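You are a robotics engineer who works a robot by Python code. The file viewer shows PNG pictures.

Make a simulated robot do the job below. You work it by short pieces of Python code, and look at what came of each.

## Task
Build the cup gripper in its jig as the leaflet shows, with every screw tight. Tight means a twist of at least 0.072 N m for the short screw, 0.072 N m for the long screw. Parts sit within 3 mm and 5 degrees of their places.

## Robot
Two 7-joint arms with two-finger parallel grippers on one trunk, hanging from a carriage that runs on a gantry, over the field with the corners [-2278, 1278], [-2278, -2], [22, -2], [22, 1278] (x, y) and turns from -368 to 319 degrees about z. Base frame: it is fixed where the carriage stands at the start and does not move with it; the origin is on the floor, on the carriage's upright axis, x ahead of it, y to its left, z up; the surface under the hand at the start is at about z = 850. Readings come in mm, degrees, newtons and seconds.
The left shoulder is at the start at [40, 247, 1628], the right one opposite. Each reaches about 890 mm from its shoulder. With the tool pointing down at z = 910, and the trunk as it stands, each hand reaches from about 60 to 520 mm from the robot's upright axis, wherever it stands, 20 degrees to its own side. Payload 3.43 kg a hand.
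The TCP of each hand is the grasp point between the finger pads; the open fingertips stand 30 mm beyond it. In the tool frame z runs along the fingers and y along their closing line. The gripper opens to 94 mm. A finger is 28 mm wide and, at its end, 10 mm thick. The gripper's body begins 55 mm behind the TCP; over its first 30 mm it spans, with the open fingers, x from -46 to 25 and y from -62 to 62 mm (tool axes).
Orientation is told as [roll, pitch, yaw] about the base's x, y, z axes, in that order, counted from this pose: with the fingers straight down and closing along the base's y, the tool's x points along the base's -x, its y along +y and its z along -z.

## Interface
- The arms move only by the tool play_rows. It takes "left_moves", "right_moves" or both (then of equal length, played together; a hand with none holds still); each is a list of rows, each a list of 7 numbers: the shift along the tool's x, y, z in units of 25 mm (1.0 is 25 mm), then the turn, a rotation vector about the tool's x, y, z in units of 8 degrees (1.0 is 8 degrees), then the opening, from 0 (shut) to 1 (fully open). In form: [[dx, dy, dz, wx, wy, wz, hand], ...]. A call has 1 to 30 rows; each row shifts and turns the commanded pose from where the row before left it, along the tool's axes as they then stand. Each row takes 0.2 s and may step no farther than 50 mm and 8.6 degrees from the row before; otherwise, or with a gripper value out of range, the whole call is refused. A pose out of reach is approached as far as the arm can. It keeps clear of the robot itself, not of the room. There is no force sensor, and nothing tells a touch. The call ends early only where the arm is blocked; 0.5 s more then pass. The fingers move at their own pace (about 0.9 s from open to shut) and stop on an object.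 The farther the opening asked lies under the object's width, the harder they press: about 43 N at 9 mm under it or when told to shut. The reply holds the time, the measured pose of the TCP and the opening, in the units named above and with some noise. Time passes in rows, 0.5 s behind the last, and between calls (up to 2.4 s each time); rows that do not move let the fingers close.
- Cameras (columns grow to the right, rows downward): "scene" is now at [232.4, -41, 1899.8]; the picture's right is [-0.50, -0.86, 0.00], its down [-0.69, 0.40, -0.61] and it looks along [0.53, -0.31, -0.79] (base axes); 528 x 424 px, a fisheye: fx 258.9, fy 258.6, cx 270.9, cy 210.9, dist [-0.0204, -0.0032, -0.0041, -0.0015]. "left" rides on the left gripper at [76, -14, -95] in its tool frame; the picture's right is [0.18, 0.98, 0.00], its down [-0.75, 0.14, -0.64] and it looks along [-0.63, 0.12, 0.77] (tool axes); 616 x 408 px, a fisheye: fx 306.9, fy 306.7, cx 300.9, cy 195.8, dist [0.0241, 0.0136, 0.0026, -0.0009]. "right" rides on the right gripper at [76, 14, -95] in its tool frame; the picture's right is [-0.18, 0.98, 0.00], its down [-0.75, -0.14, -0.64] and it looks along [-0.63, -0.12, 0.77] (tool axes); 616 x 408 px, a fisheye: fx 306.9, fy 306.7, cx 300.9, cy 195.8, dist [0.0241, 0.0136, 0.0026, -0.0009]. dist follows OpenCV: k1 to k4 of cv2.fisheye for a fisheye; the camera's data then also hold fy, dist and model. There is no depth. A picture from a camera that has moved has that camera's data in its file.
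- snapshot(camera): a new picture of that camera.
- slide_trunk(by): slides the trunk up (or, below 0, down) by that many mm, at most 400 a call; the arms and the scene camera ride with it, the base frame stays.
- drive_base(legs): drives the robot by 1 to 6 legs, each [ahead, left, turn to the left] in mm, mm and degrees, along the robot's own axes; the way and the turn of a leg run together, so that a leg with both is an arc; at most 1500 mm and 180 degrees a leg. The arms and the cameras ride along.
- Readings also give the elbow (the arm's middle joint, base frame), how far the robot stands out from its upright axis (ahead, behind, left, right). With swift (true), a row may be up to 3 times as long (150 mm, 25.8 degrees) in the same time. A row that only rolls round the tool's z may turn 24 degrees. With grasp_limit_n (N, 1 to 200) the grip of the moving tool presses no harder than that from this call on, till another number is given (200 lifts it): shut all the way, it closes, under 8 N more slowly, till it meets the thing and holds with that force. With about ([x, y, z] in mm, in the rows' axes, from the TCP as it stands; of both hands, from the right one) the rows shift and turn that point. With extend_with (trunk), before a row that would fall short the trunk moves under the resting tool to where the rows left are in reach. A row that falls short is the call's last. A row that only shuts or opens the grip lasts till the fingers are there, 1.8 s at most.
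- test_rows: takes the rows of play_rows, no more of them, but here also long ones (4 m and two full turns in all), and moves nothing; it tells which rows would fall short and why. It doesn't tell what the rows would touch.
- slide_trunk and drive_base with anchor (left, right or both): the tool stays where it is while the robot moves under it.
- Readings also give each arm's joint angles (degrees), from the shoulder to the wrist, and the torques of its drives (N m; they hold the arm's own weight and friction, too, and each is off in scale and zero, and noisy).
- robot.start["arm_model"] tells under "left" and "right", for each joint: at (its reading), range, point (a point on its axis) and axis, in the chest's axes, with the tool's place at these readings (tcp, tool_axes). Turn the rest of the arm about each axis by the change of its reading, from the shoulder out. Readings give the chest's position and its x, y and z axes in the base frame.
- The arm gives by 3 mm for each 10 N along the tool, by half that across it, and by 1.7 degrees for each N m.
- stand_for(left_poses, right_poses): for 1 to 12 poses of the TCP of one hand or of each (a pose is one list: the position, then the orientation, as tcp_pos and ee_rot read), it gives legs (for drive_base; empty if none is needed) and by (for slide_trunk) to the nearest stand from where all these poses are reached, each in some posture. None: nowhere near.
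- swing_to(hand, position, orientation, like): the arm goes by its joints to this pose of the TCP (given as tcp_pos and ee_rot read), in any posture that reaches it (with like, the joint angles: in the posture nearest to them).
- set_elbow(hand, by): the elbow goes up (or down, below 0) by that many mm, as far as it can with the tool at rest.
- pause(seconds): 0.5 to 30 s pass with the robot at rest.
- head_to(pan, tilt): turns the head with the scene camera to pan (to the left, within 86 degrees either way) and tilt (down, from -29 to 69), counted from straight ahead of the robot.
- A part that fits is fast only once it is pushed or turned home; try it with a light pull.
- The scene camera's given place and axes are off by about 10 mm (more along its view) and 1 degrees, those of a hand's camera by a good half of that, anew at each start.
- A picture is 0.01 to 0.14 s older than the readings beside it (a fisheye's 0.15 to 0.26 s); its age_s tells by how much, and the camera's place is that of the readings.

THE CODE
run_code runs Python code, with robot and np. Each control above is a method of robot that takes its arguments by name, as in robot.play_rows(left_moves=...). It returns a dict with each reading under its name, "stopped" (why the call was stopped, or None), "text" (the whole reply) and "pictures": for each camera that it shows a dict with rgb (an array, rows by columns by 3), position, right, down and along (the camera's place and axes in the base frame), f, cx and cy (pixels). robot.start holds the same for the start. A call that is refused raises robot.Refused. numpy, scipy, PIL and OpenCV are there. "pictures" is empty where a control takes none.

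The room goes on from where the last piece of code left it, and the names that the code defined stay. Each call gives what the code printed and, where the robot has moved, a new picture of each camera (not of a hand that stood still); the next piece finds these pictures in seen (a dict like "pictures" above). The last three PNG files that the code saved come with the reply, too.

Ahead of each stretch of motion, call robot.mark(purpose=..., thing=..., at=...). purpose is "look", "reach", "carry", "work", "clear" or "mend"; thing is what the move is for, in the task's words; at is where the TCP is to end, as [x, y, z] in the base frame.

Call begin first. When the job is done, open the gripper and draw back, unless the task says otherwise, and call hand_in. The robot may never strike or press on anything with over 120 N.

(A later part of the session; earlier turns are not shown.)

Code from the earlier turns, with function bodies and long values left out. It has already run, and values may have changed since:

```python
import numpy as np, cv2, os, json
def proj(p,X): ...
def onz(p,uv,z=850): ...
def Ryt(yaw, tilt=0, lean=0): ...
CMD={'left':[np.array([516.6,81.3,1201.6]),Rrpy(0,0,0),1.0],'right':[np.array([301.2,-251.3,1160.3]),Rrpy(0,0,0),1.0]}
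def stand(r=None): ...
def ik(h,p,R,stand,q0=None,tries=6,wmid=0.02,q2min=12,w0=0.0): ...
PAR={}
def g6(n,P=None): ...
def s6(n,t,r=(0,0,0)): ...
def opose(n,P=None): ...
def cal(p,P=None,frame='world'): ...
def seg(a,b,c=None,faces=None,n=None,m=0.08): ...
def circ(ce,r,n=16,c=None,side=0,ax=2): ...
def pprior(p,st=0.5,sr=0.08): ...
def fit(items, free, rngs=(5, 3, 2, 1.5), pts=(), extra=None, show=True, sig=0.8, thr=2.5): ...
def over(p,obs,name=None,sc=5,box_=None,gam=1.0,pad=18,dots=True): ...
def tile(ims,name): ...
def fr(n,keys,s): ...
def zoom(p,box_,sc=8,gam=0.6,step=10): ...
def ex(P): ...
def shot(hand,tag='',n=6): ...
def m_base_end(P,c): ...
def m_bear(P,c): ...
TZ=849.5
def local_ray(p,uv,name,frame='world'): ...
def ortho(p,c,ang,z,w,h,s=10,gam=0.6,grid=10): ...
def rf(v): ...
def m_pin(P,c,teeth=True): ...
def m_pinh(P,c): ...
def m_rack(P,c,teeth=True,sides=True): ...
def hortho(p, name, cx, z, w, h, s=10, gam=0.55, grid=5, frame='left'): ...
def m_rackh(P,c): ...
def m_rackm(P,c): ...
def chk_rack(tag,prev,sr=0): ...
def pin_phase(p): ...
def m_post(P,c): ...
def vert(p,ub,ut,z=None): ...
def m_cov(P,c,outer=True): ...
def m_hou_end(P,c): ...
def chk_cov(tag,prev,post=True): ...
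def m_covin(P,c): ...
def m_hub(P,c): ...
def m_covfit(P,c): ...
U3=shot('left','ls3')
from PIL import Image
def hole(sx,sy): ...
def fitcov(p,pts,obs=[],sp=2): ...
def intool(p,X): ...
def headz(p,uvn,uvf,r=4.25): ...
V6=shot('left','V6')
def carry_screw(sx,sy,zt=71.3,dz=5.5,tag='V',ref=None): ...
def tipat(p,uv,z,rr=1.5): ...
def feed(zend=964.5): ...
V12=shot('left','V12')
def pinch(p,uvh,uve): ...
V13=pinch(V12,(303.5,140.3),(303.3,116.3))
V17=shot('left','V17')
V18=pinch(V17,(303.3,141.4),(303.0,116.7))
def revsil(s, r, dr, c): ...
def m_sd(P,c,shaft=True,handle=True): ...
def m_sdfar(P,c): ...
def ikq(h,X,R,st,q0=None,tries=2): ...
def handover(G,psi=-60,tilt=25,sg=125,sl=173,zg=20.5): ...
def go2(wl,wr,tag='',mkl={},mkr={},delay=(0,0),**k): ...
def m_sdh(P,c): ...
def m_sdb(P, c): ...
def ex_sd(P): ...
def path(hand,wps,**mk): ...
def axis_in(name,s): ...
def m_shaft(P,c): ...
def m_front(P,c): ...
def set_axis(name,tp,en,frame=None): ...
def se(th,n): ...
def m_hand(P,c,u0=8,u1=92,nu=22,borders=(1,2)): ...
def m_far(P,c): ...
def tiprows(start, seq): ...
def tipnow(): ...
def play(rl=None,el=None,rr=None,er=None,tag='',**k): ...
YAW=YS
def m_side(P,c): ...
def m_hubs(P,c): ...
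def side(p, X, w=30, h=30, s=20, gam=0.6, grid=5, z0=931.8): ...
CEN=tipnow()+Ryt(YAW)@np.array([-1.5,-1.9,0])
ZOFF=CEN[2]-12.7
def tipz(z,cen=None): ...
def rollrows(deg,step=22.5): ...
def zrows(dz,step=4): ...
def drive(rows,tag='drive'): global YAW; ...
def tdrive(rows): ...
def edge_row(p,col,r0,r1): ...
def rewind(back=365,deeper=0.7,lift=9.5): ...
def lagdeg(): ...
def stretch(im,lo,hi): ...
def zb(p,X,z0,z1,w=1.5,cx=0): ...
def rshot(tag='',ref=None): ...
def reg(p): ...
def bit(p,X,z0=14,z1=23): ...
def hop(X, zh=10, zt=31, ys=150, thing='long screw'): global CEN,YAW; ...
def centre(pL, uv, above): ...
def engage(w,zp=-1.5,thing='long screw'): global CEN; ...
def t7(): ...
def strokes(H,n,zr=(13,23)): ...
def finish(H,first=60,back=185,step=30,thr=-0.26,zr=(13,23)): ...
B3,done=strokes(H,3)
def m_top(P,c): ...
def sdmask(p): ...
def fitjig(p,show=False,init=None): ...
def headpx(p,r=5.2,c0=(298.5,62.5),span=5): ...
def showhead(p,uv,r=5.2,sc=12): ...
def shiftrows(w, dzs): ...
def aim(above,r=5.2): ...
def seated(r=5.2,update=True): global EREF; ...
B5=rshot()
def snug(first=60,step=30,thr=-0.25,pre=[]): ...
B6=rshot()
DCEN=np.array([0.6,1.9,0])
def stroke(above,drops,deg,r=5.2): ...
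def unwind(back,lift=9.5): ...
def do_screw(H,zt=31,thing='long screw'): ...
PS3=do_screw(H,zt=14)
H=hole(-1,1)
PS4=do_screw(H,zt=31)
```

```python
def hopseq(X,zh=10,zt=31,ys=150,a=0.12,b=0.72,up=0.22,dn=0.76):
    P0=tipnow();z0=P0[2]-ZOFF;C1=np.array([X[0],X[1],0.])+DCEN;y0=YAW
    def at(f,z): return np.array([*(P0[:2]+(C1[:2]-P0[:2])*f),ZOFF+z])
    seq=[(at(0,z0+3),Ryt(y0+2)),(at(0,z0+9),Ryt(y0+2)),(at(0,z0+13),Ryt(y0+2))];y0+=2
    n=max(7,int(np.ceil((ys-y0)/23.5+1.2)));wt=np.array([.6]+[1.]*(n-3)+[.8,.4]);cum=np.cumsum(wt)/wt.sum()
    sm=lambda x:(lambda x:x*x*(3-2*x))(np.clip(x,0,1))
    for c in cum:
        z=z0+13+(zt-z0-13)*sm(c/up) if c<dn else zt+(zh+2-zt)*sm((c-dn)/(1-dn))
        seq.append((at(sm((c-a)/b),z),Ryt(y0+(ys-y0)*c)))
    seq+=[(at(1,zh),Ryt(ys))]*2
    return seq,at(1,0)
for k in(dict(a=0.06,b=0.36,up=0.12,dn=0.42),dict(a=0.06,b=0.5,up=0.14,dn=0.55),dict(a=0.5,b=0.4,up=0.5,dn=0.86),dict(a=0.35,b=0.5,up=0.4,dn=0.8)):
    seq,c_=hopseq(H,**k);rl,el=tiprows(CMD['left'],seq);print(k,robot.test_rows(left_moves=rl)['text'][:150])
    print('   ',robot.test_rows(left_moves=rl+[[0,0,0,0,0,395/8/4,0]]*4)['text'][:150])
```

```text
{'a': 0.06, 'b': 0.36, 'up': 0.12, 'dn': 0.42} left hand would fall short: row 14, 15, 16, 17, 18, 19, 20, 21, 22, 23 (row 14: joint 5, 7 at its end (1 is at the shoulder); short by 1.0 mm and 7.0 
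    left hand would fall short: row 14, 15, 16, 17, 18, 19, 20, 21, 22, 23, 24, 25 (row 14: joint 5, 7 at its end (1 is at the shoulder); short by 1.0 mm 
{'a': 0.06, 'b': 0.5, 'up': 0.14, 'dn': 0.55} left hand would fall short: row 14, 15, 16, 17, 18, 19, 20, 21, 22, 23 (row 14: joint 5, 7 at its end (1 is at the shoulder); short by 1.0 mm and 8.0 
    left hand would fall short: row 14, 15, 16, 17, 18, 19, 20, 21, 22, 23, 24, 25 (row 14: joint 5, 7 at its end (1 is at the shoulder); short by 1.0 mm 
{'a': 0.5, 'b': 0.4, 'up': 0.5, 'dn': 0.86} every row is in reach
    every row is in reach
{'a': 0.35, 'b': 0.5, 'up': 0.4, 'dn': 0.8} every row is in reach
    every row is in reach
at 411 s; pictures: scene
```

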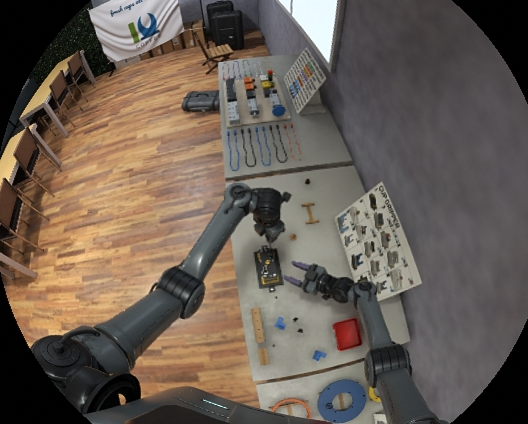

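```python
def hop(X,**k):
    global YAW,CEN
    seq,c_=hopseq(X,**k);rl,el=tiprows(CMD['left'],seq);t=robot.test_rows(left_moves=rl)['text'];assert 'every row is in reach' in t,t
    assert max(np.linalg.norm(r[3:6]) for r in rl)*8<25.7
    robot.mark(purpose='carry',thing='screwdriver',at=[float(x) for x in el[0]])
    play(rl,el,tag='hop',swift=True);YAW=k.get('ys',150);CEN=c_
_drive=drive
def drive(rows,tag='drive'):
    t=tdrive(rows);assert 'every row is in reach' in t,t
    return _drive(rows,tag)
def do_screw(H,thing='long screw',**k):
    hop(H,**k)
    robot.mark(purpose='work',thing=thing,at=[float(H[0]),float(H[1]),1115.])
    stroke(9,[-1.5,-6,-4],395);p=rshot();print('  >> bit',bit(p,H,14,24),'t7',t7());ps=[p]
    for i in range(3):
        unwind(365);stroke(6.5,[-1,-5.5,-3.7],365);p=rshot();ps.append(p);print('  >> bit',bit(p,H,13,23),'t7',t7())
        if t7()<-0.2: return ps
    unwind(185);w,pa,ua=aim(6.5)
    print('TIGHT',snug(105,pre=shiftrows(w,[-1,-5.5,-3.3])))
    ps.append(rshot());return ps
PS4=do_screw(H,a=0.5,b=0.4,up=0.5,dn=0.86)
tile([side(p,H,20,30,16) for p in PS4],'a.png')
```

```text
left t 416.0 pos [446.1, -84.6, 1129.4] rot [0.0, 0.1, 150.0] gap 30.2 | off [-0.4  0.4  2.3] [-0.  -0.1 -0. ] q [14, 6, -43, 90, 69, -104, 149] chest 1627.9
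   tau [12.54, -3.77, 0.52, 8.34, 0.23, 0.15, -0.06]
  head px [297.9  59.3] 0.9 shift [ 1.1 -0.6]
left t 420.7 pos [447.6, -83.8, 1117.9] rot [0.1, -0.5, 115.1] gap 30.2 | off [ 0.  -0.5  2.3] [0.4 0.3 0.1] q [7, -12, 2, 87, -69, -103, -151] chest 1627.2
   tau [11.22, -3.78, -2.76, 7.43, 0.23, 0.4, -0.06]
   yaw -245.0 tip cmd z -1.5
  engaged px [298.1  63.1] 0.74 True
  >> bit 19.49 t7 -0.06
left t 425.2 pos [449.3, -84.3, 1126.5] rot [0.2, -0.2, 119.9] gap 30.2 | off [ 1.8 -0.8  1.4] [ 0.1  0.3 -0.1] q [13, 6, -42, 89, 68, -104, 118] chest 1627.6
   tau [13.17, -4.06, 0.14, 8.57, 0.17, 0.19, -0.09]
   yaw 120.0 tip cmd z 8.0
  head px [299.7  61.1] 0.88 shift [0.3 1.3]
left t 429.6 pos [447.8, -84.8, 1117.9] rot [-0.1, -0.5, 114.6] gap 30.2 | off [ 1.2 -0.6  3. ] [ 0.5  0.1 -0.4] q [8, -12, 2, 86, -72, -103, -149] chest 1628.6
   tau [11.42, -5.51, -2.66, 7.23, 0.24, 0.43, -0.11]
   yaw -245.0 tip cmd z -2.2
  engaged px [298.2  63.3] 0.71 True
  >> bit 18.58 t7 -0.11
left t 434.1 pos [447.2, -85.8, 1126.6] rot [-0.2, -0.6, 119.9] gap 30.2 | off [ 0.6 -1.4  2.2] [ 0.6  0.1 -0.1] q [14, 6, -43, 88, 69, -104, 119] chest 1629.0
   tau [12.89, -3.64, 0.88, 8.61, 0.08, 0.03, -0.07]
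   yaw 120.0 tip cmd z 7.3
  head px [298.2  61. ] 0.85 shift [ 0.3 -0.1]
left t 438.4 pos [447.0, -86.4, 1117.5] rot [-0.3, -0.4, 114.7] gap 30.2 | off [ 0.2 -2.1  3.3] [ 0.5 -0.1 -0.3] q [7, -11, 0, 87, -70, -102, -150] chest 1628.3
   tau [11.37, -4.39, -2.86, 7.38, 0.17, 0.55, -0.06]
   yaw -245.0 tip cmd z -2.9
  engaged px [298.   63.1] 0.69 True
  >> bit 17.86 t7 -0.06
left t 443.0 pos [447.7, -84.7, 1126.7] rot [-0.1, -0.2, 119.8] gap 30.2 | off [ 0.9 -0.1  3. ] [ 0.2  0.  -0.2] q [13, 6, -43, 89, 68, -104, 119] chest 1627.8
   tau [12.07, -4.28, 0.57, 8.32, 0.1, 0.16, -0.07]
   yaw 120.0 tip cmd z 6.6
  head px [298.1  61.6] 0.93 shift [-0.3 -0. ]
left t 447.3 pos [445.9, -85.8, 1117.5] rot [-0.3, -0.3, 114.6] gap 30.2 | off [-0.8 -1.7  4. ] [ 0.4 -0.1 -0.4] q [7, -11, 0, 87, -71, -102, -148] chest 1627.9
   tau [11.59, -4.8, -1.93, 6.87, 0.1, 0.12, -0.08]
   yaw -245.0 tip cmd z -3.6
  engaged px [297.9  63.8] 0.74 True
  >> bit 17.02 t7 -0.08
left t 450.1 pos [454.4, -87.5, 1125.1] rot [0.0, 0.4, -59.9] gap 30.2 | off [ 2.1 -2.5  2.1] [0.3 0.2 0.1] q [4, 0, -24, 95, 13, -99, -24] chest 1628.0
   tau [11.32, -4.06, -1.06, 8.76, 0.04, 0.02, -0.12]
   yaw -60.0 tip cmd z 5.9
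  head px [298.8  59.5] 0.96 shift [2.1 0.3]
left t 452.6 pos [447.3, -85.4, 1117.4] rot [0.4, 0.1, -164.9] gap 30.2 | off [-0.4 -0.1  4.2] [-0.4 -0.2  0.1] q [2, -4, -12, 94, -27, -98, -100] chest 1627.9
   tau [9.05, -3.56, -2.51, 7.85, -0.08, -0.11, -0.03]
   yaw -165.0 tip cmd z -3.9
  >> t7 -0.03
  engaged px [297.9  63.2] 0.83 True
left t 453.5 pos [447.1, -85.0, 1116.1] rot [0.2, 0.1, 165.3] gap 30.2 | off [ 0.6 -0.5  2.9] [-0.2 -0.   0.3] q [3, -6, -8, 92, -41, -98, -120] chest 1627.8
   tau [10.38, -4.2, -2.97, 8.7, -0.08, -0.07, -0.13]
   yaw -195.0 tip cmd z -3.9
  >> t7 -0.13
left t 454.4 pos [447.9, -83.3, 1116.9] rot [0.3, 0.0, 135.1] gap 30.2 | off [ 2.  -0.2  3.7] [-0.2  0.2  0.1] q [5, -8, -4, 90, -55, -100, -141] chest 1627.9
   tau [10.71, -4.45, -3.15, 7.9, -0.16, -0.18, -0.19]
   yaw -225.0 tip cmd z -3.9
  >> t7 -0.19
left t 455.2 pos [447.4, -82.8, 1116.4] rot [-0.1, 0.0, 105.3] gap 30.2 | off [ 1.4 -1.2  3.2] [ 0.  -0.1  0.3] q [6, -10, 0, 88, -68, -101, -161] chest 1627.8
   tau [11.21, -4.07, -2.89, 7.91, -0.12, -0.7, -0.36]
   yaw -255.0 tip cmd z -3.9
  >> t7 -0.36
TIGHT True
at 455 s; pictures: scene, left, a.png
```

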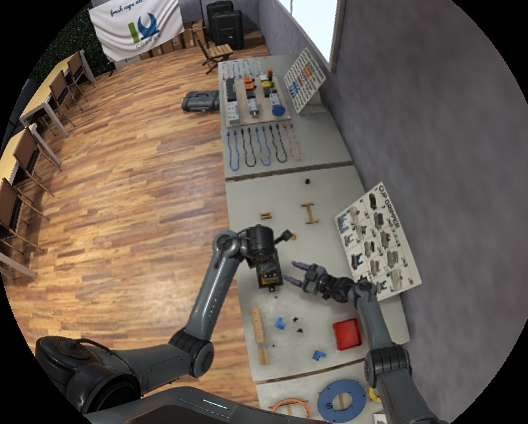

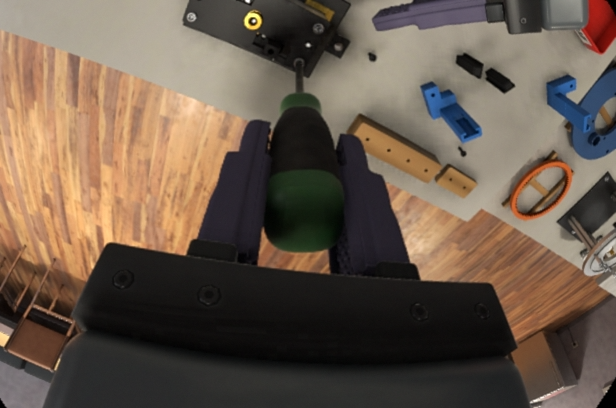

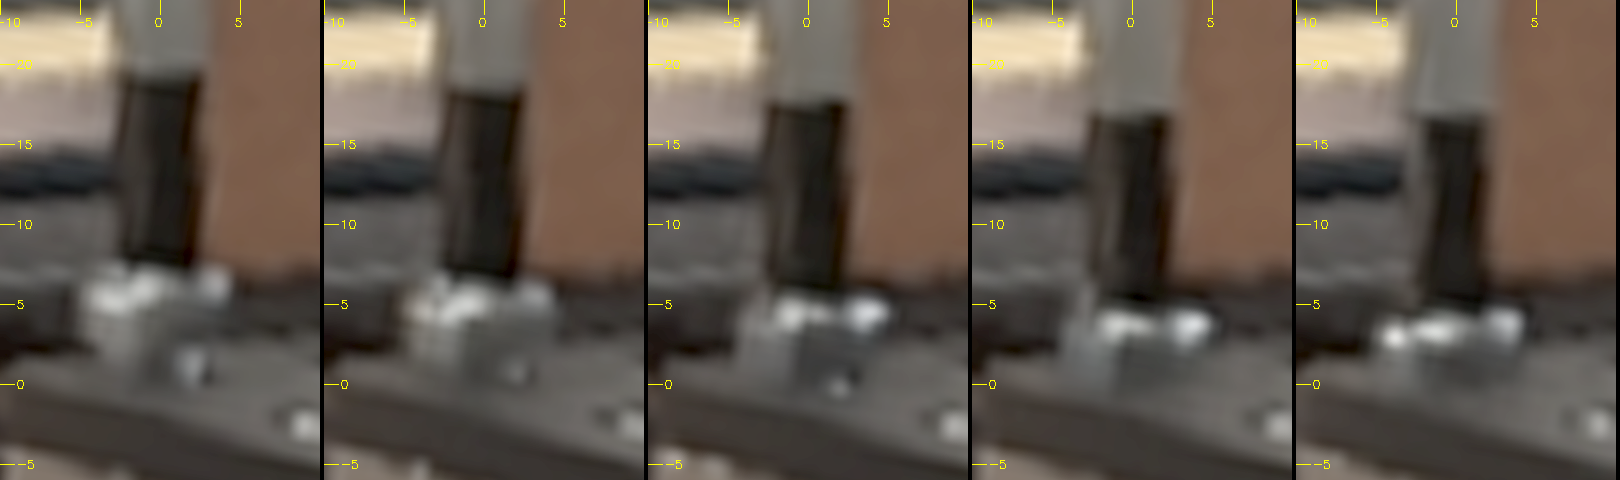

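```python
C0L=shot('left','C0L')
tile([zoom(V6,(375,110,475,280),5,0.7),zoom(V12,(390,70,500,245),5,0.7),zoom(V17,(405,20,535,195),5,0.7)],'a.png')
tile([zoom(V13,(395,80,510,270),5,0.7),zoom(V18,(410,25,550,225),5,0.7),zoom(V17,(450,225,530,325),5,0.7)],'b.png')
tile([zoom(C0L,(410,70,500,160),8,0.7),zoom(C0L,(535,65,605,145),8,0.7)],'c.png')
```

```text
at 455 s; pictures: a.png, b.png, c.png
```

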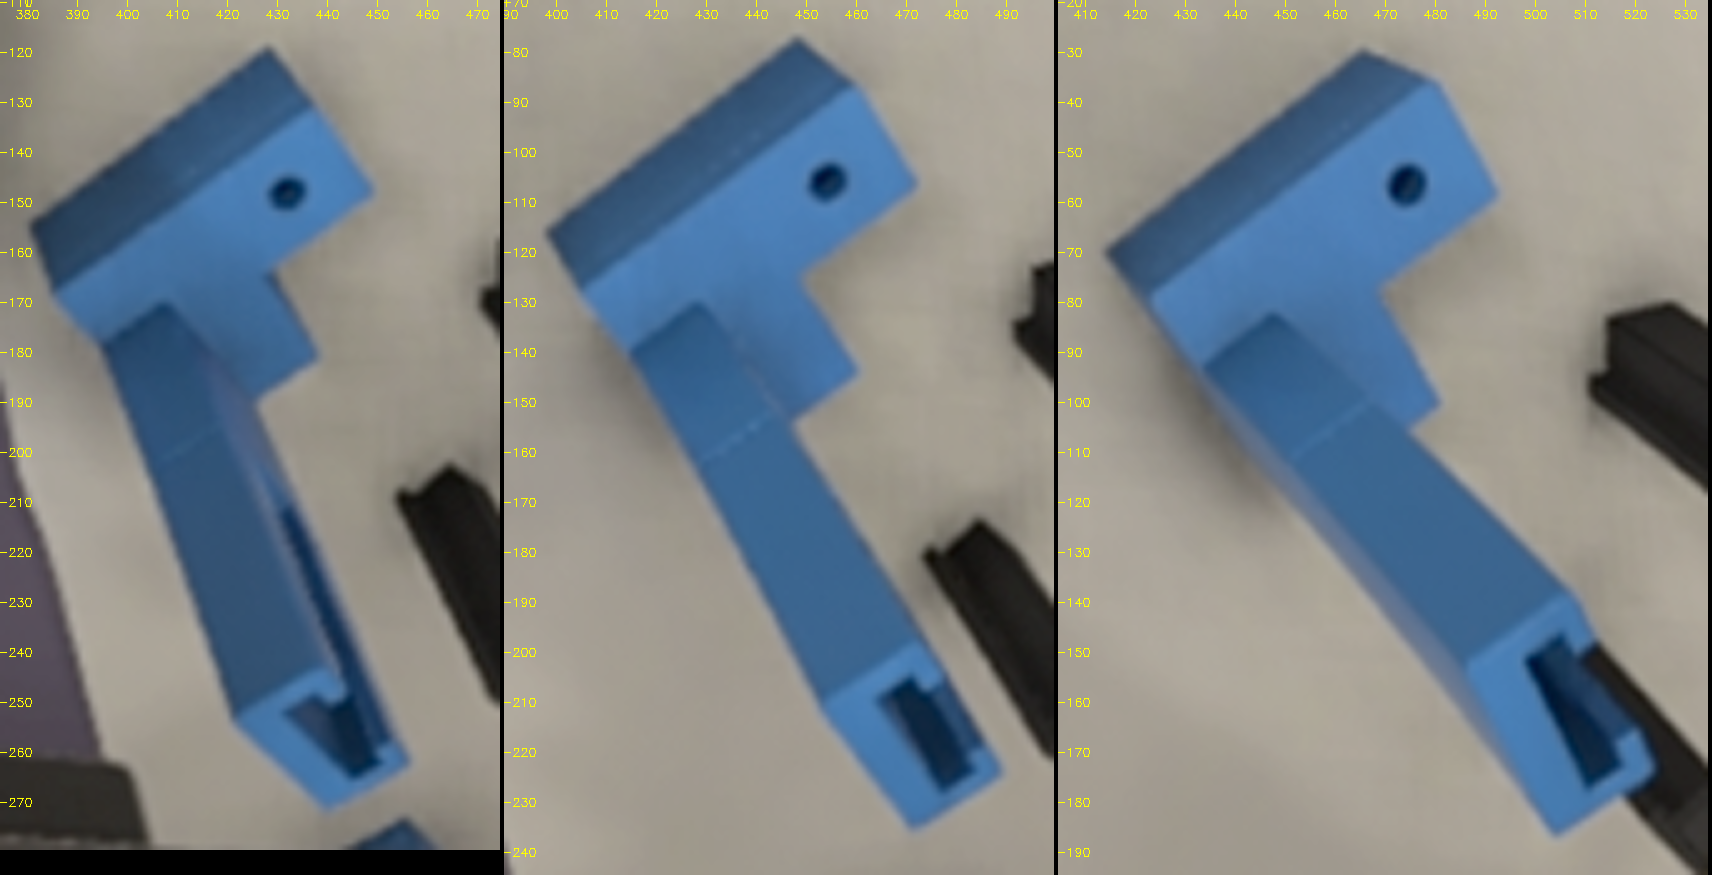

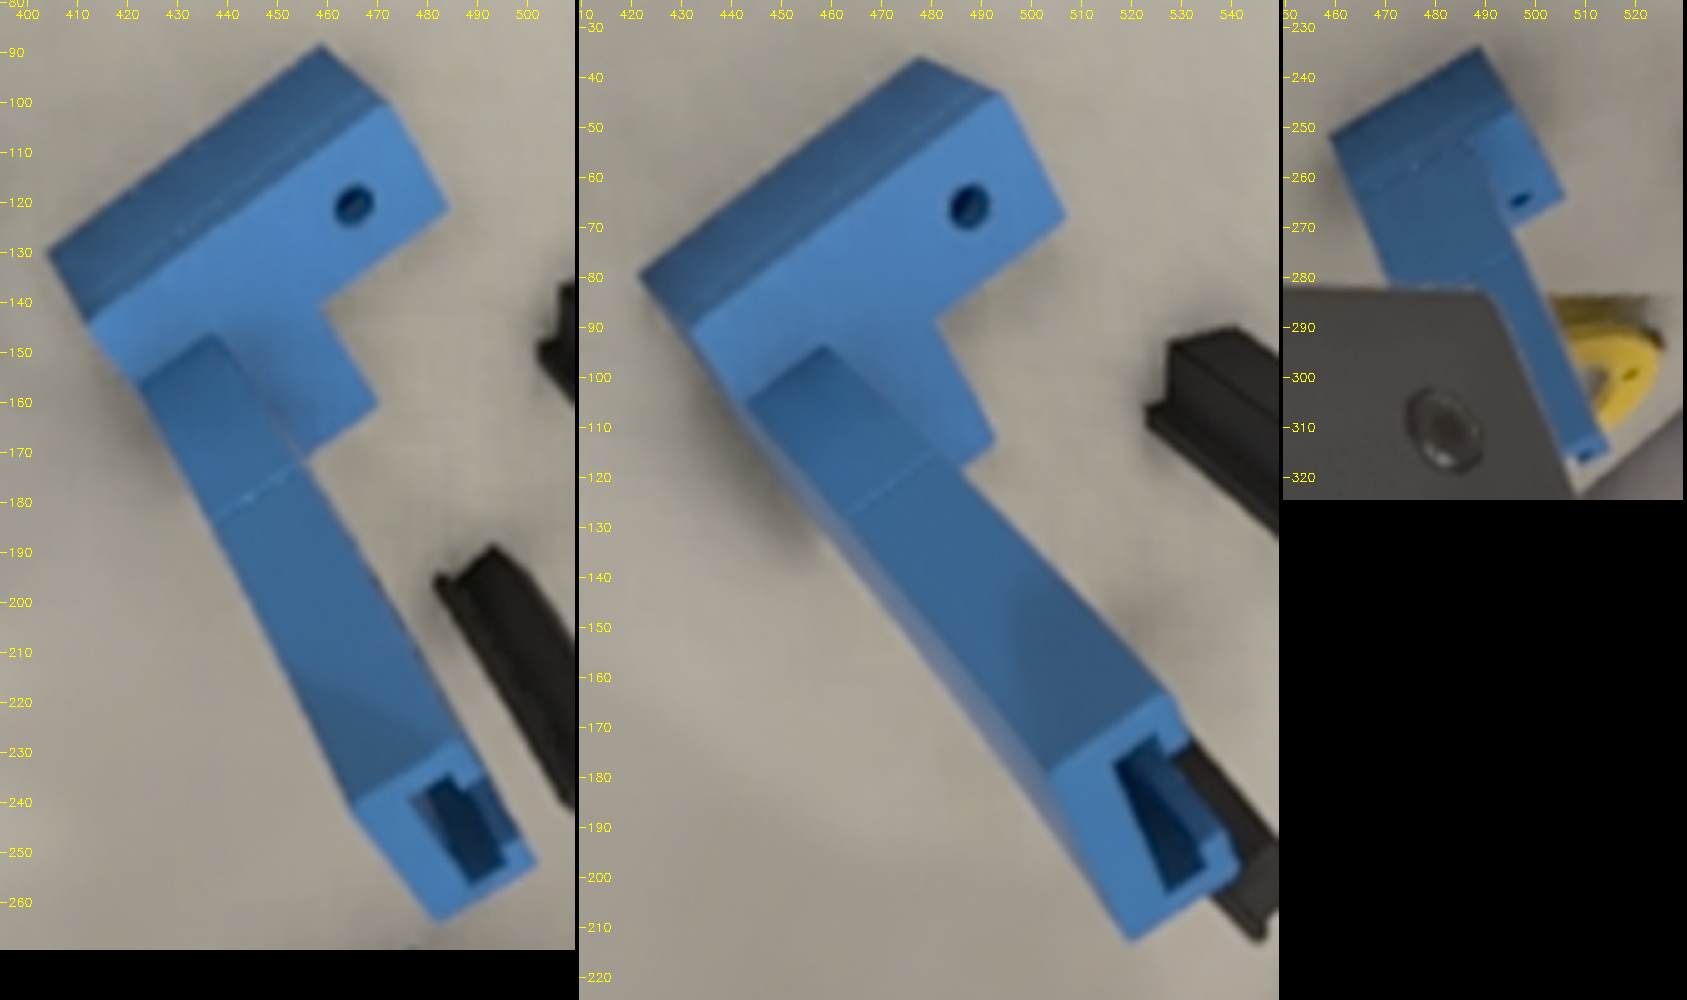

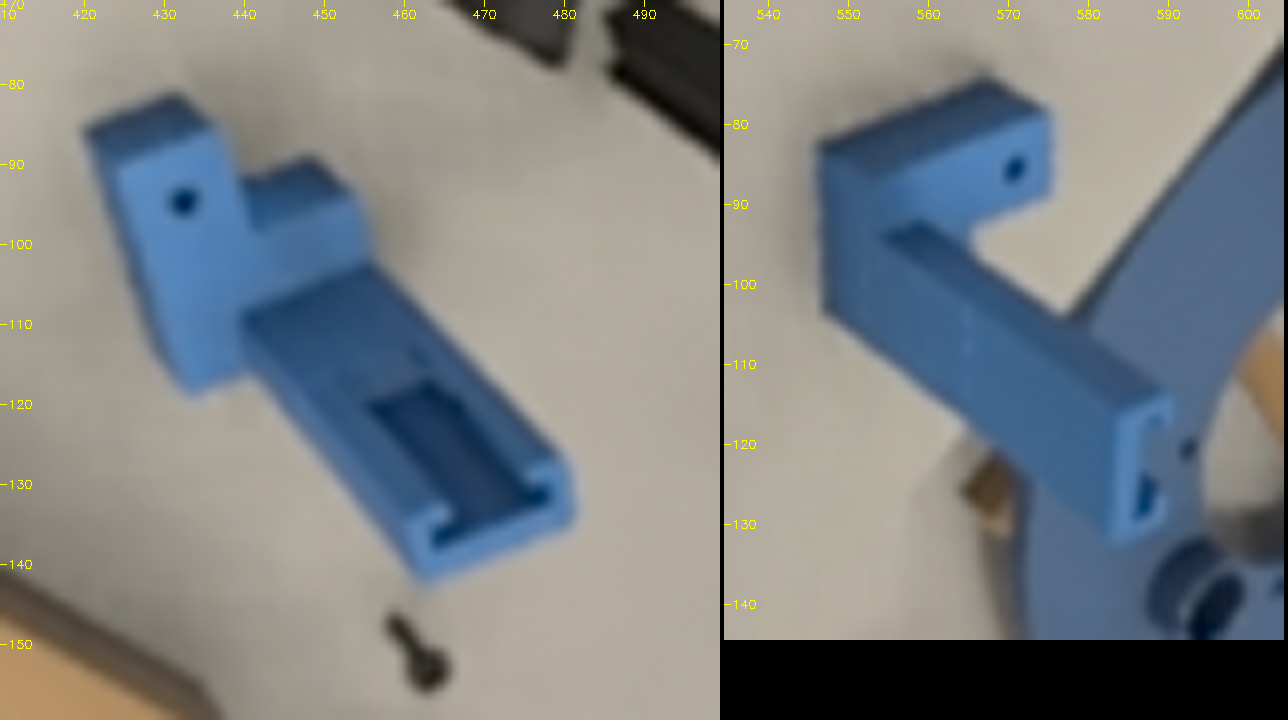

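```python
PAR.update({'W.x0':-10.,'W.x1':33.7,'W.x2':9.7,'W.x3':22.5,'W.y0':-9.,'W.y1':9.,'W.y2':27.5,'W.y3':3.,'W.h':17.,'W.H':84.,'W.r':2.8,'W.sb':29.,'W.sl':25.,'W.sw':9.,'W.so':6.})
def hidden(X,c,boxes):
    h=np.zeros(len(X),bool);d=c-X
    for lo,hi in boxes:
        lo=np.array(lo)+0.15;hi=np.array(hi)-0.15;dd=np.where(np.abs(d)<1e-9,1e-9,d);t0=(lo-X)/dd;t1=(hi-X)/dd
        a=np.minimum(t0,t1).max(1);b=np.maximum(t0,t1).min(1);h|=(a<b)&(b>0)&(a<1)
    return h
def jawboxes(P,g=0):
    W=lambda k:P['W.'+k]
    return [((W('x0'),W('y0'),0),(W('x1'),W('y1'),W('h'))),((W('x2'),W('y0'),0),(W('x1'),W('y2'),W('h'))),((W('x3'),W('y3'),0),(W('x1'),W('y2'),W('H')))]
def m_jaw(P,c,slot=True,foot=True,col=True):
    W=lambda k:P['W.'+k];x0,x1,x2,x3,y0,y1,y2,y3,h,H=[W(k) for k in'x0 x1 x2 x3 y0 y1 y2 y3 h H'.split()];E=[]
    L=[(x0,y0),(x1,y0),(x1,y2),(x2,y2),(x2,y1),(x0,y1)]
    S=lambda a,b,n=7,m=.12:E.append(seg(a,b,n=n,m=m))
    if foot:
        for a,b,n in zip(L,L[1:]+L[:1],(12,10,7,6,6,6)): S((*a,0),(*b,0),n);S((*a,0),(*a,h),4,.2)
        S((x0,y0,h),(x1,y0,h),12);S((x1,y0,h),(x1,y3,h),4);S((x3,y2,h),(x2,y2,h),4);S((x2,y2,h),(x2,y1,h),6);S((x2,y1,h),(x0,y1,h),6);S((x0,y1,h),(x0,y0,h),6)
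        S((x3,y3,h),(x1,y3,h),4,.2);S((x3,y3,h),(x3,y2,h),6);E.append(circ((0,0,h),W('r'),14))
    if col:
        for a in((x3,y3),(x1,y3),(x1,y2),(x3,y2)): S((*a,h),(*a,H),12,.06)
        S((x3,y3,H),(x1,y3,H),5);S((x1,y3,H),(x1,y2,H),9);S((x1,y2,H),(x3,y2,H),5)
    if slot:
        m=(y2+y3)/2;S((W('sb'),m-W('sw'),H),(W('sb'),m+W('sw'),H),8)
        for s in(-1,1):
            S((W('sl'),m+s*W('sw'),H),(W('sb'),m+s*W('sw'),H),3,.25);S((x3,m+s*W('so'),H),(W('sl'),m+s*W('so'),H),2,.35);S((W('sl'),m+s*W('so'),H),(W('sl'),m+s*W('sw'),H),2,.35)
            S((x3,m+s*W('so'),H),(x3,m+s*(y2-y3)/2,H),3,.2)
    B=jawboxes(P);return [(X,T,v&~hidden(X,c,B)) for X,T,v in E]
s6('jaw1',(288,-120,TZ),(0,0,130))
Wp=lambda *k:(lambda P:[P['W.'+a] if isinstance(a,str) else a for a in k])
pts=[(V17,np.array(uv),'jaw1',f) for uv,f in [((414.3,70),Wp('x1','y0',0)),((465.7,29.5),Wp('x0','y0',0)),((423,79.5),Wp('x1','y0','h')),((480.3,36),Wp('x0','y0','h')),((492.7,58.3),Wp('x0','y1','h')),((468.7,77.5),Wp('x2','y1','h')),((481,100),Wp('x2','y2','h')),((474.3,56.5),Wp(0,0,'h')),((447.5,82.3),Wp('x3','y3','h')),((434,93),Wp('x1','y3','h')),((486.3,152.7),Wp('x1','y3','H')),((507,138),Wp('x3','y3','H')),((504.3,186.7),Wp('x1','y2','H')),((524,173),Wp('x3','y2','H'))]]
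X=onz(cal(V17),(474.3,56.5),TZ+17);Y=onz(cal(V17),(423,79.5),TZ+17)-onz(cal(V17),(480.3,36),TZ+17);s6('jaw1',(X[0],X[1],TZ),(0,0,np.degrees(np.arctan2(Y[1],Y[0]))))
DIM={'W.'+k:3 for k in'x0 x1 x2 x3 y0 y1 y2 y3 h H'.split()}
fit([],{**fr('jaw1','xy',5),'jaw1.c':5,**DIM},rngs=(5,5,5),pts=pts)
OJ1=('jaw1',m_jaw,'world');PJ=[V6,V12,V13,V17,V18,U3]
free={**fr('jaw1','xy',3),'jaw1.c':3,**DIM,'W.r':1}
for p in PJ: free.update(pprior(p,0.7,0.12))
fit([(p,[('jaw1',lambda P,c:m_jaw(P,c,False),'world')]) for p in PJ],free,rngs=(4,3,2,1.5))
tile([over(p,[OJ1],sc=5,gam=.7,pad=6) for p in(V6,V13,V18)],'a.png')
Image.fromarray(hortho(V18,'jaw1',(28,15),PAR['W.H'],24,34,25,frame='world')).save('b.png')
```

```text
p109:jaw1 n2 0.67; p109:jaw1 n2 0.18; p109:jaw1 n2 0.73; p109:jaw1 n2 0.61; p109:jaw1 n2 0.36; p109:jaw1 n2 0.53; p109:jaw1 n2 0.46; p109:jaw1 n2 0.01; p109:jaw1 n2 0.74; p109:jaw1 n2 0.68; p109:jaw1 n2 0.42; p109:jaw1 n2 0.35; p109:jaw1 n2 0.45; p109:jaw1 n2 1.16;
  jaw1 x=279.93(0.24) y=-112.65(0.39) c=145.20(0.23)
  W x0=-9.63(0.29) x1=33.30(0.28) x2=9.99(0.32) x3=22.18(0.29) y0=-8.39(0.33) y1=8.74(0.33) y2=27.78(0.36) y3=2.67(0.32) h=18.04(0.46) H=84.27(0.34)
p98:jaw1 n150 0.16; p104:jaw1 n133 0.11; p105:jaw1 n131 0.12; p109:jaw1 n142 0.12; p110:jaw1 n139 0.10; p92:jaw1 n85 0.15;
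  jaw1 x=280.19(0.33) y=-112.10(0.37) c=145.05(0.15)
  W x0=-9.80(0.12) x1=33.66(0.12) x2=10.00(0.13) x3=22.08(0.12) y0=-9.02(0.12) y1=8.85(0.14) y2=27.95(0.18) y3=2.26(0.16) h=17.59(0.16) H=84.12(0.20) r=2.47(0.06)
  p98 -0.24 -0.45 0.62 -0.01 0.04 0.02
  p104 -0.11 0.43 0.09 0.03 -0.01 0.02
  p105 -0.36 -0.01 -0.21 0.01 0.02 -0.00
  p109 0.39 0.46 -0.24 0.09 0.05 -0.00
  p110 0.44 -0.04 -0.20 0.07 0.06 -0.03
  p92 -0.13 -0.42 0.12 -0.01 0.02 0.03
at 455 s; pictures: a.png, b.png
```

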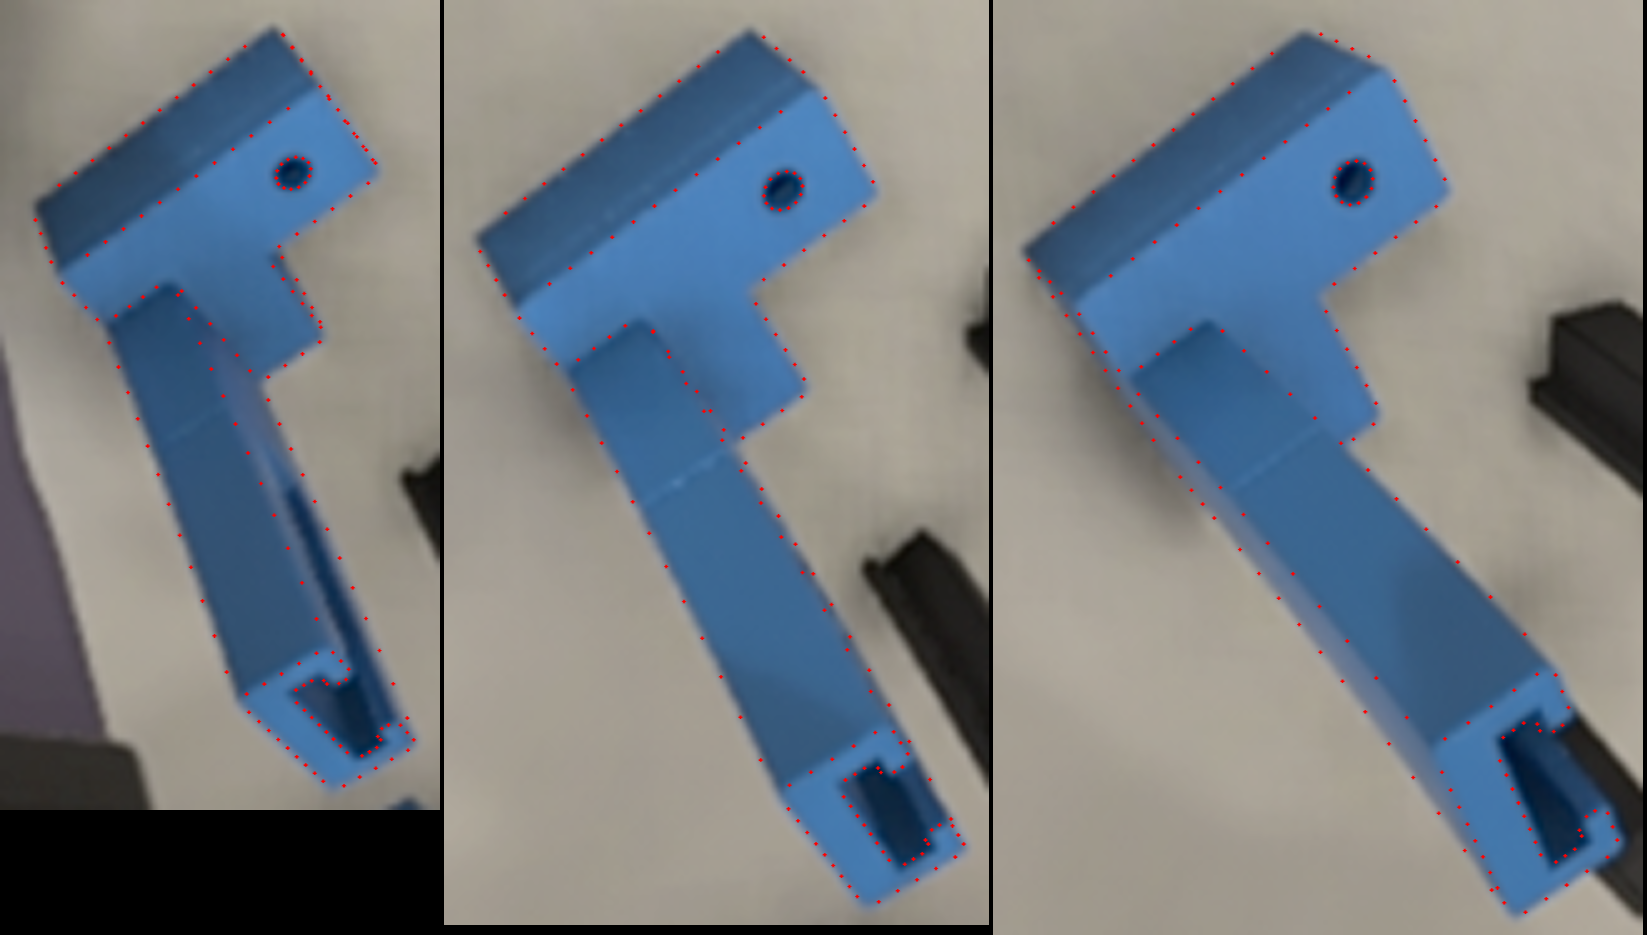

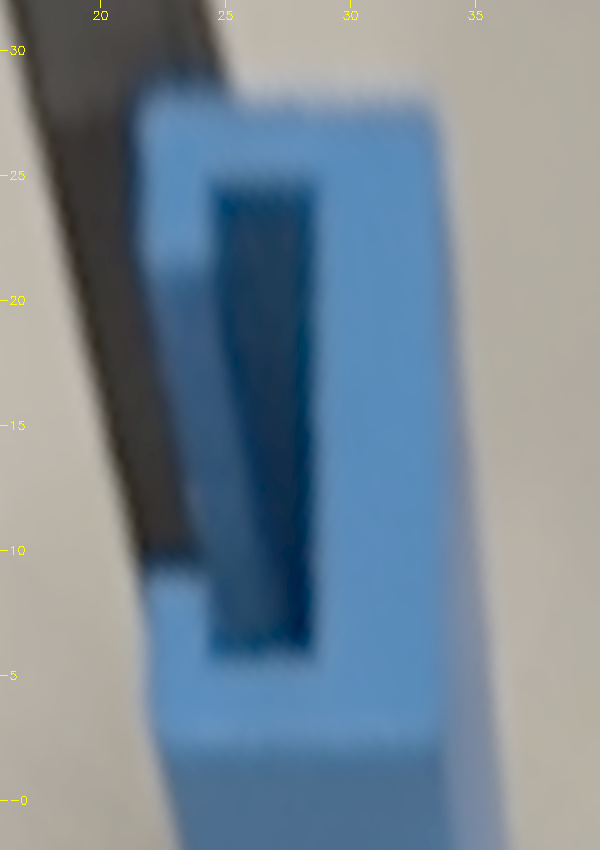

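```python
PAR.update({'W.sb':28.9,'W.sl':24.7,'W.sw':9.4,'W.so':6.1})
X=onz(cal(C0L),(571,85.5),TZ+17.6);Y=onz(cal(C0L),(554,89),TZ+17.6)-onz(cal(C0L),(575,78.5),TZ+17.6);print(X,Y)
s6('jaw2',(X[0],X[1],TZ),(0,0,30))
pts=[(V17,np.array(uv),'jaw2',f) for uv,f in [((497,264.6),Wp(0,0,'h')),((458.7,251.7),Wp('x1','y0',0)),((488.7,233.5),Wp('x1','y2',0))]]
best=[]
for yaw in range(0,360,30):
    s6('jaw2',(X[0],X[1],TZ),(0,0,yaw));
    P2=[(C0L,np.array(uv),'jaw2',f) for uv,f in [((571,85.5),Wp(0,0,'h')),((546,82.5),Wp('x1','y0',0)),((567.3,74),Wp('x0','y0',0)),((583.3,132.3),Wp('x1','y2','H')),((583.3,116.5),Wp('x1','y3','H'))]]
    t,R=opose('jaw2');best.append((sum(np.linalg.norm(proj(cal(C0L),t+R@np.array(f(PAR),float))-uv) for p,uv,n,f in P2),yaw))
s6('jaw2',(X[0],X[1],TZ),(0,0,min(best)[1]));fit([],{**fr('jaw2','xy',8),'jaw2.c':20},rngs=(5,5,5),pts=P2)
OJ2=('jaw2',m_jaw,'world')
fit([(p,[OJ2]) for p in(V17,V18,C0L)],{**fr('jaw2','xy',4),'jaw2.c':4,**pprior(C0L,1.5,.3)},rngs=(5,3,2,1.5))
tile([over(p,[OJ2],sc=6,gam=.7,pad=6) for p in(V17,V18,C0L)],'a.png')
def colpt(n,z): t,R=opose(n);return t+R@np.array([27.9,15.1,z])
print(colpt('jaw1',84),colpt('jaw2',84))
st=stand()
for hd in(-25,-10,5):
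  for ch in(1560,):
    print(hd,ch)
    for nm,X,yw in(('j1',colpt('jaw1',84),-125),('B',[448,-104,1045],-90),('j2',colpt('jaw2',84),g6('jaw2')[1][2]+90),('A',[553,-104,1045],90),('s1',[371,-114,890],0),('s2',[184,-70,890],0),('sA',[525,-119,1000],0)):
        q,e,el=ik('right',X,Ryt(yw),(st[0],st[1],hd,ch),q0=[0,5,-20,100,0,-90,np.clip(yw-25,-150,150)],tries=2,q2min=0,wmid=0.01)[:3];print('   ',nm,np.round(q).astype(int).tolist(),round(e,1))
```

```text
[  97.52323035 -242.27276111  867.1       ] [21.82973851 34.81807056  0.        ]
p198:jaw2 n2 0.53; p198:jaw2 n2 0.60; p198:jaw2 n2 0.71; p198:jaw2 n2 0.46; p198:jaw2 n2 1.01;
  jaw2 x=97.85(0.46) y=-241.68(0.30) c=54.18(0.82)
p109:jaw2 n24 0.34; p110:jaw2 n8 0.11; p198:jaw2 n161 0.18;
  jaw2 x=93.29(0.52) y=-242.06(0.46) c=53.64(0.65)
  p198 -1.04 -0.40 -0.13 0.09 0.33 -0.02
[ 248.67006289 -108.4934014   933.5       ] [  97.66845637 -210.63834624  933.5       ]
-25 1560
    j1 [15, 13, -64, 83, -59, -67, -140] 0.0
    B [60, -8, -93, 54, -73, -24, -145] 0.0
    j2 [-39, -4, -17, 107, 36, -65, 169] 0.0
    A [53, -8, -73, 45, -60, -37, 7] 44.7
    s1 [27, -3, -63, 48, -43, -56, 73] 0.0
    s2 [-1, 14, -65, 85, -15, -71, 55] 0.0
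    sA [45, -8, -63, 42, -54, -47, 83] 33.9
-10 1560
    j1 [3, 20, -51, 92, -53, -71, -141] 0.0
    B [56, 12, -85, 73, -77, -31, -134] 0.0
    j2 [-46, -8, -12, 110, 40, -63, 172] 13.4
    A [43, -6, -31, 41, -63, -71, -11] 0.0
    s1 [5, 3, -35, 69, -17, -71, 40] 0.0
    s2 [-15, 14, -52, 90, 10, -70, 34] 0.0
    sA [31, -4, -27, 50, -47, -76, 61] 0.0
5 1560
    j1 [-8, 27, -42, 100, -44, -70, -141] 0.0
    B [55, 30, -87, 89, -74, -29, -121] 0.0
    j2 [-48, -8, -13, 111, 54, -64, 172] 38.2
    A [22, -2, -2, 68, -58, -92, -25] 0.0
    s1 [-6, 7, -21, 80, -13, -72, 38] 0.0
    s2 [-22, 16, -45, 95, 13, -67, 40] 0.0
    sA [14, 0, -7, 74, -32, -87, 43] 0.0
at 455 s; pictures: a.png
```

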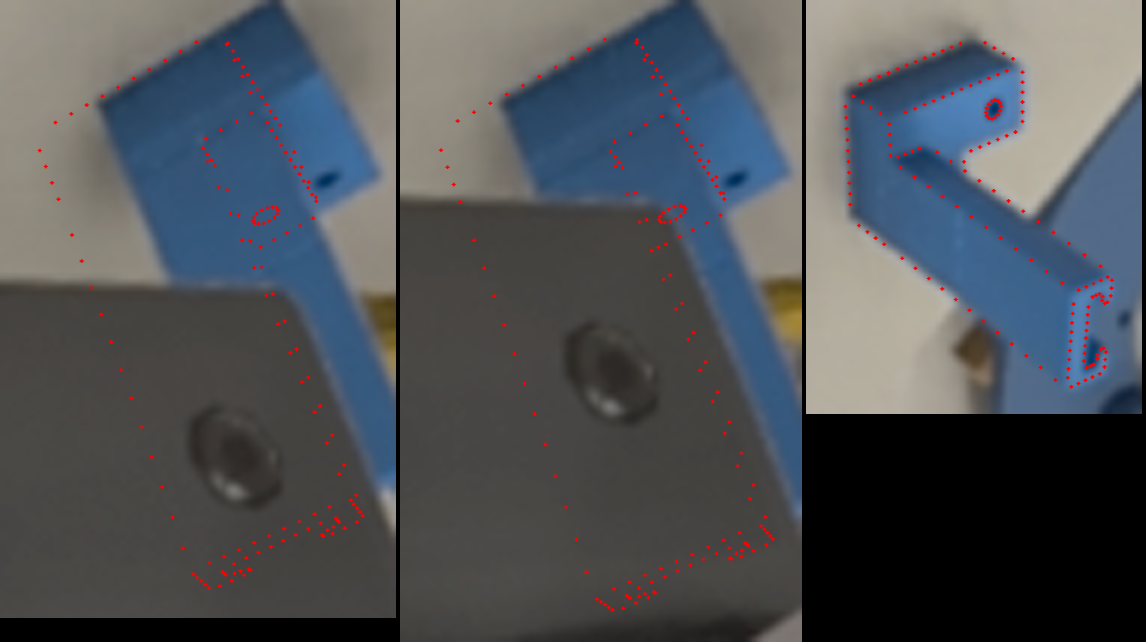

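```python
pts=[(V17,np.array(uv),'jaw2',f) for uv,f in [((497,264.6),Wp(0,0,'h')),((458.7,251.7),Wp('x1','y0',0)),((488.7,233.5),Wp('x1','y2',0))]]
fit([],{**fr('jaw2','xy',15),'jaw2.c':20},rngs=(5,5,5),pts=pts)
fit([(p,[OJ2]) for p in(V17,V18)],{**fr('jaw2','xy',4),'jaw2.c':4},rngs=(3,2,1.5))
s6(C0L['id'],(0,0,0))
tile([over(p,[OJ2],sc=5,gam=.7,pad=6) for p in(V17,V18)]+[over(C0L,[OJ1,OJ2],sc=4,gam=.7,pad=16)],'a.png')
print(colpt('jaw2',84))
```

```text
p109:jaw2 n2 1.24; p109:jaw2 n2 5.23; p109:jaw2 n2 69.63;
  jaw2 x=104.00(0.70) y=-248.37(0.80) c=110.82(1.59)
p109:jaw2 n16 0.36; p110:jaw2 n11 0.36;
  jaw2 x=103.42(0.69) y=-250.36(0.73) c=111.70(3.44)
[  79.07274895 -230.01708801  933.5       ]
at 455 s; pictures: a.png
```

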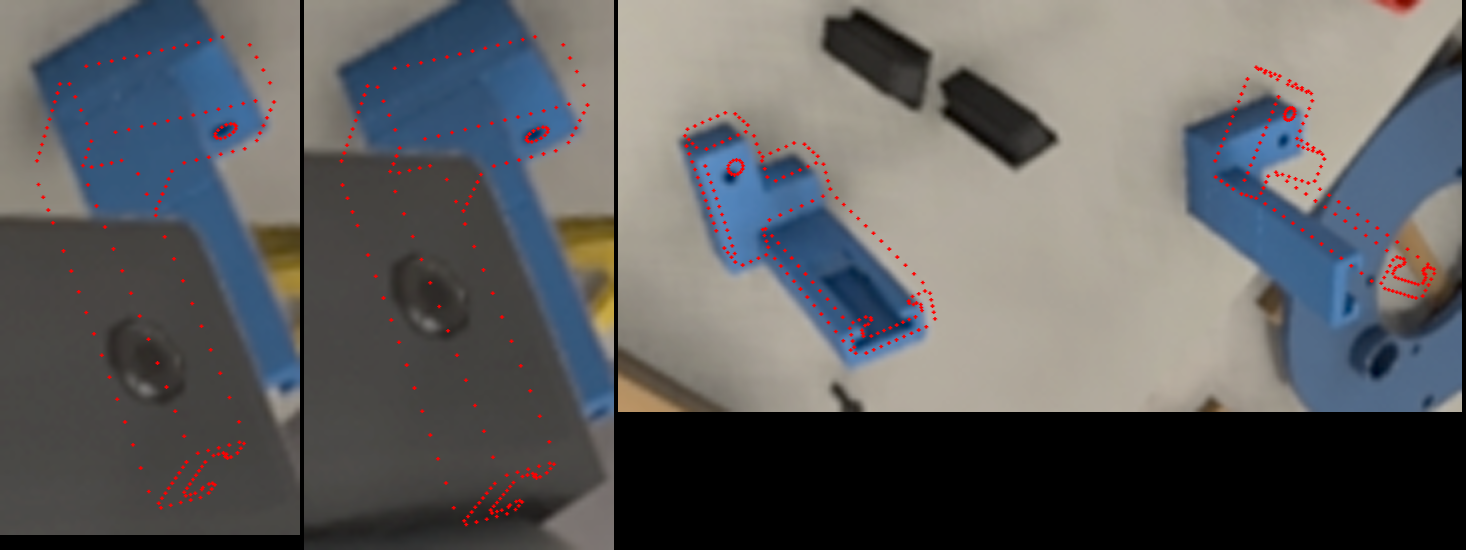

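```python
s6('jaw2',(103,-248,TZ),(0,0,54))
pts=[(V17,np.array(uv),'jaw2',f) for uv,f in [((497,264.6),Wp(0,0,'h')),((458.7,251.7),Wp('x1','y2',0)),((488.7,233.5),Wp('x1','y0',0))]]
fit([],{**fr('jaw2','xy',15),'jaw2.c':20,**pprior(C0L,1,1.5)},rngs=(5,5,5),pts=pts+P2+[(C0L,np.array((432.3,94.5)),'jaw1',Wp(0,0,'h')),(C0L,np.array((462.7,142.5)),'jaw1',Wp('x1','y3','H'))])
fit([(p,[OJ2]) for p in(V17,V18)]+[(C0L,[OJ1,OJ2])],{**fr('jaw2','xy',4),'jaw2.c':4,**pprior(C0L,1,1.5)},rngs=(3,2,1.5))
tile([over(p,[OJ2],sc=5,gam=.7,pad=6) for p in(V17,V18)]+[over(C0L,[OJ1,OJ2],sc=4,gam=.7,pad=16)],'a.png')
print(colpt('jaw2',84))
```

```text
p109:jaw2 n2 0.27; p109:jaw2 n2 0.79; p109:jaw2 n2 0.21; p198:jaw2 n2 0.43; p198:jaw2 n2 0.40; p198:jaw2 n2 0.92; p198:jaw2 n2 0.77; p198:jaw2 n2 0.92; p198:jaw1 n2 0.88; p198:jaw1 n2 0.83;
  jaw2 x=103.48(0.39) y=-249.65(0.38) c=55.35(0.58)
  p198 -0.11 0.57 0.17 0.26 -0.05 1.63
p109:jaw2 n62 0.19; p110:jaw2 n46 0.16; p198:jaw1 n183 0.17; p198:jaw2 n160 0.17;
  jaw2 x=103.45(0.21) y=-249.43(0.24) c=54.66(0.35)
  p198 -1.04 -0.23 -0.49 0.36 -0.09 1.56
[ 107.27033802 -217.93950535  933.5       ]
at 455 s; pictures: a.png
```

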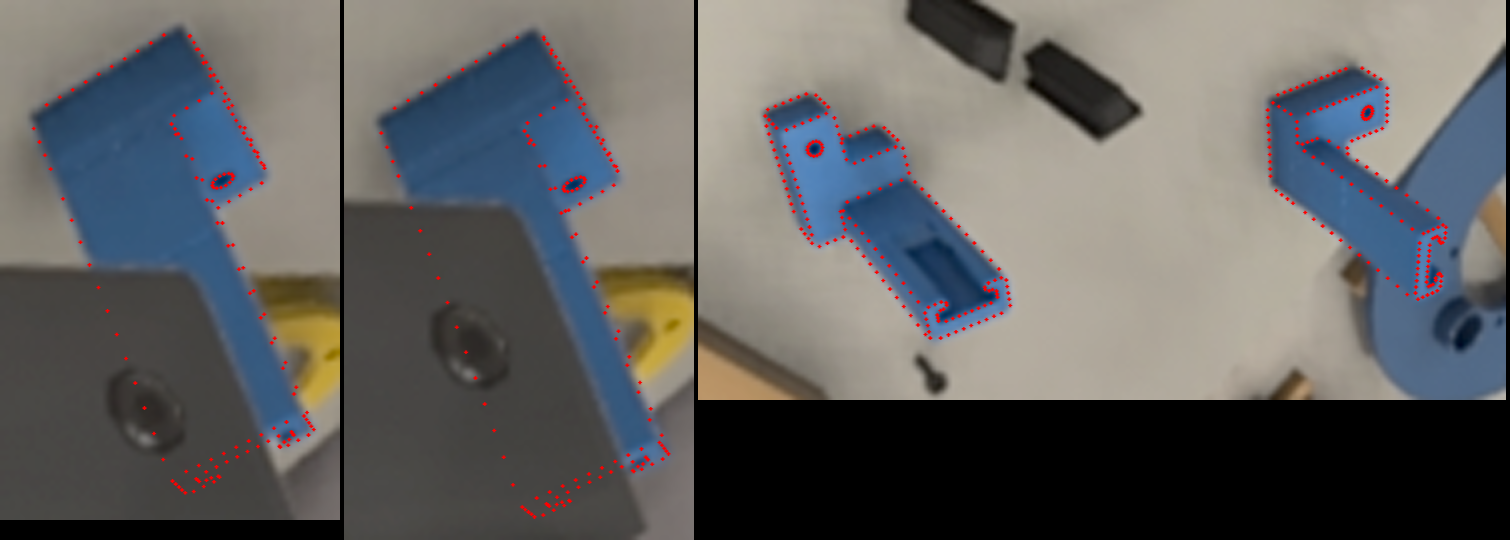

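```python
for hd in(-8,0,8):
    print(hd)
    for nm,X,yw in(('j1',colpt('jaw1',80),145),('B',[448,-104,1045],180),('j1',colpt('jaw1',80),55),('B',[448,-104,1045],90),('j2',colpt('jaw2',80),55),('A',[553,-104,1045],0),('s1',[371,-114,890],0),('s2',[184,-70,890],0),('sA',[525,-119,1000],0)):
        q,e,el=ik('right',X,Ryt(yw),(st[0],st[1],hd,1628),q0=[0,5,-20,90,0,-75,np.clip(yw-25,-150,150)],tries=1,q2min=0,wmid=0.01,w0=0.002)[:3];print('   ',nm,yw,np.round(q).astype(int).tolist(),round(e,1))
```

```text
-8
    j1 145 [-16, -8, -30, 80, 57, -68, 172] 51.3
    B 180 [9, -8, -28, 73, 29, -84, 172] 1.2
    j1 55 [-5, 16, -47, 81, -17, -65, 1] 0.0
    B 90 [18, 1, -28, 67, -54, -78, -18] 0.0
    j2 55 [-22, 36, -47, 96, -11, -54, 2] 0.0
    A 0 [36, -7, -28, 38, -32, -70, 49] 0.0
    s1 0 [11, 1, -39, 49, -14, -57, 42] 0.0
    s2 0 [-14, 8, -48, 74, 10, -58, 32] 0.0
    sA 0 [33, -5, -31, 36, -30, -64, 48] 0.0
0
    j1 145 [-17, -8, -26, 82, 62, -70, 172] 54.1
    B 180 [5, -7, -23, 78, 44, -84, 159] 0.0
    j1 55 [-9, 18, -43, 84, -16, -64, 5] 0.0
    B 90 [12, 4, -19, 75, -57, -81, -15] 0.0
    j2 55 [-25, 39, -48, 97, -6, -52, 8] 0.0
    A 0 [25, -2, -16, 55, -24, -78, 39] 0.0
    s1 0 [4, 4, -29, 58, -10, -59, 38] 0.0
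    s2 0 [-18, 8, -43, 76, 11, -57, 34] 0.0
    sA 0 [20, -1, -17, 54, -16, -73, 32] 0.0
8
    j1 145 [-18, -8, -22, 83, 66, -72, 172] 58.3
    B 180 [1, -5, -17, 84, 50, -84, 155] 0.0
    j1 55 [-13, 22, -40, 88, -16, -62, 12] 0.0
    B 90 [5, 5, -9, 83, -57, -83, -16] 0.0
    j2 55 [-28, 41, -50, 97, -1, -49, 14] 0.0
    A 0 [17, 0, -8, 66, -18, -82, 33] 0.0
    s1 0 [-3, 4, -19, 64, -6, -60, 32] 0.0
    s2 0 [-21, 9, -39, 79, 11, -56, 38] 0.0
    sA 0 [13, 2, -9, 64, -15, -76, 31] 0.0
at 455 s; pictures: none, as the robot has not moved
```

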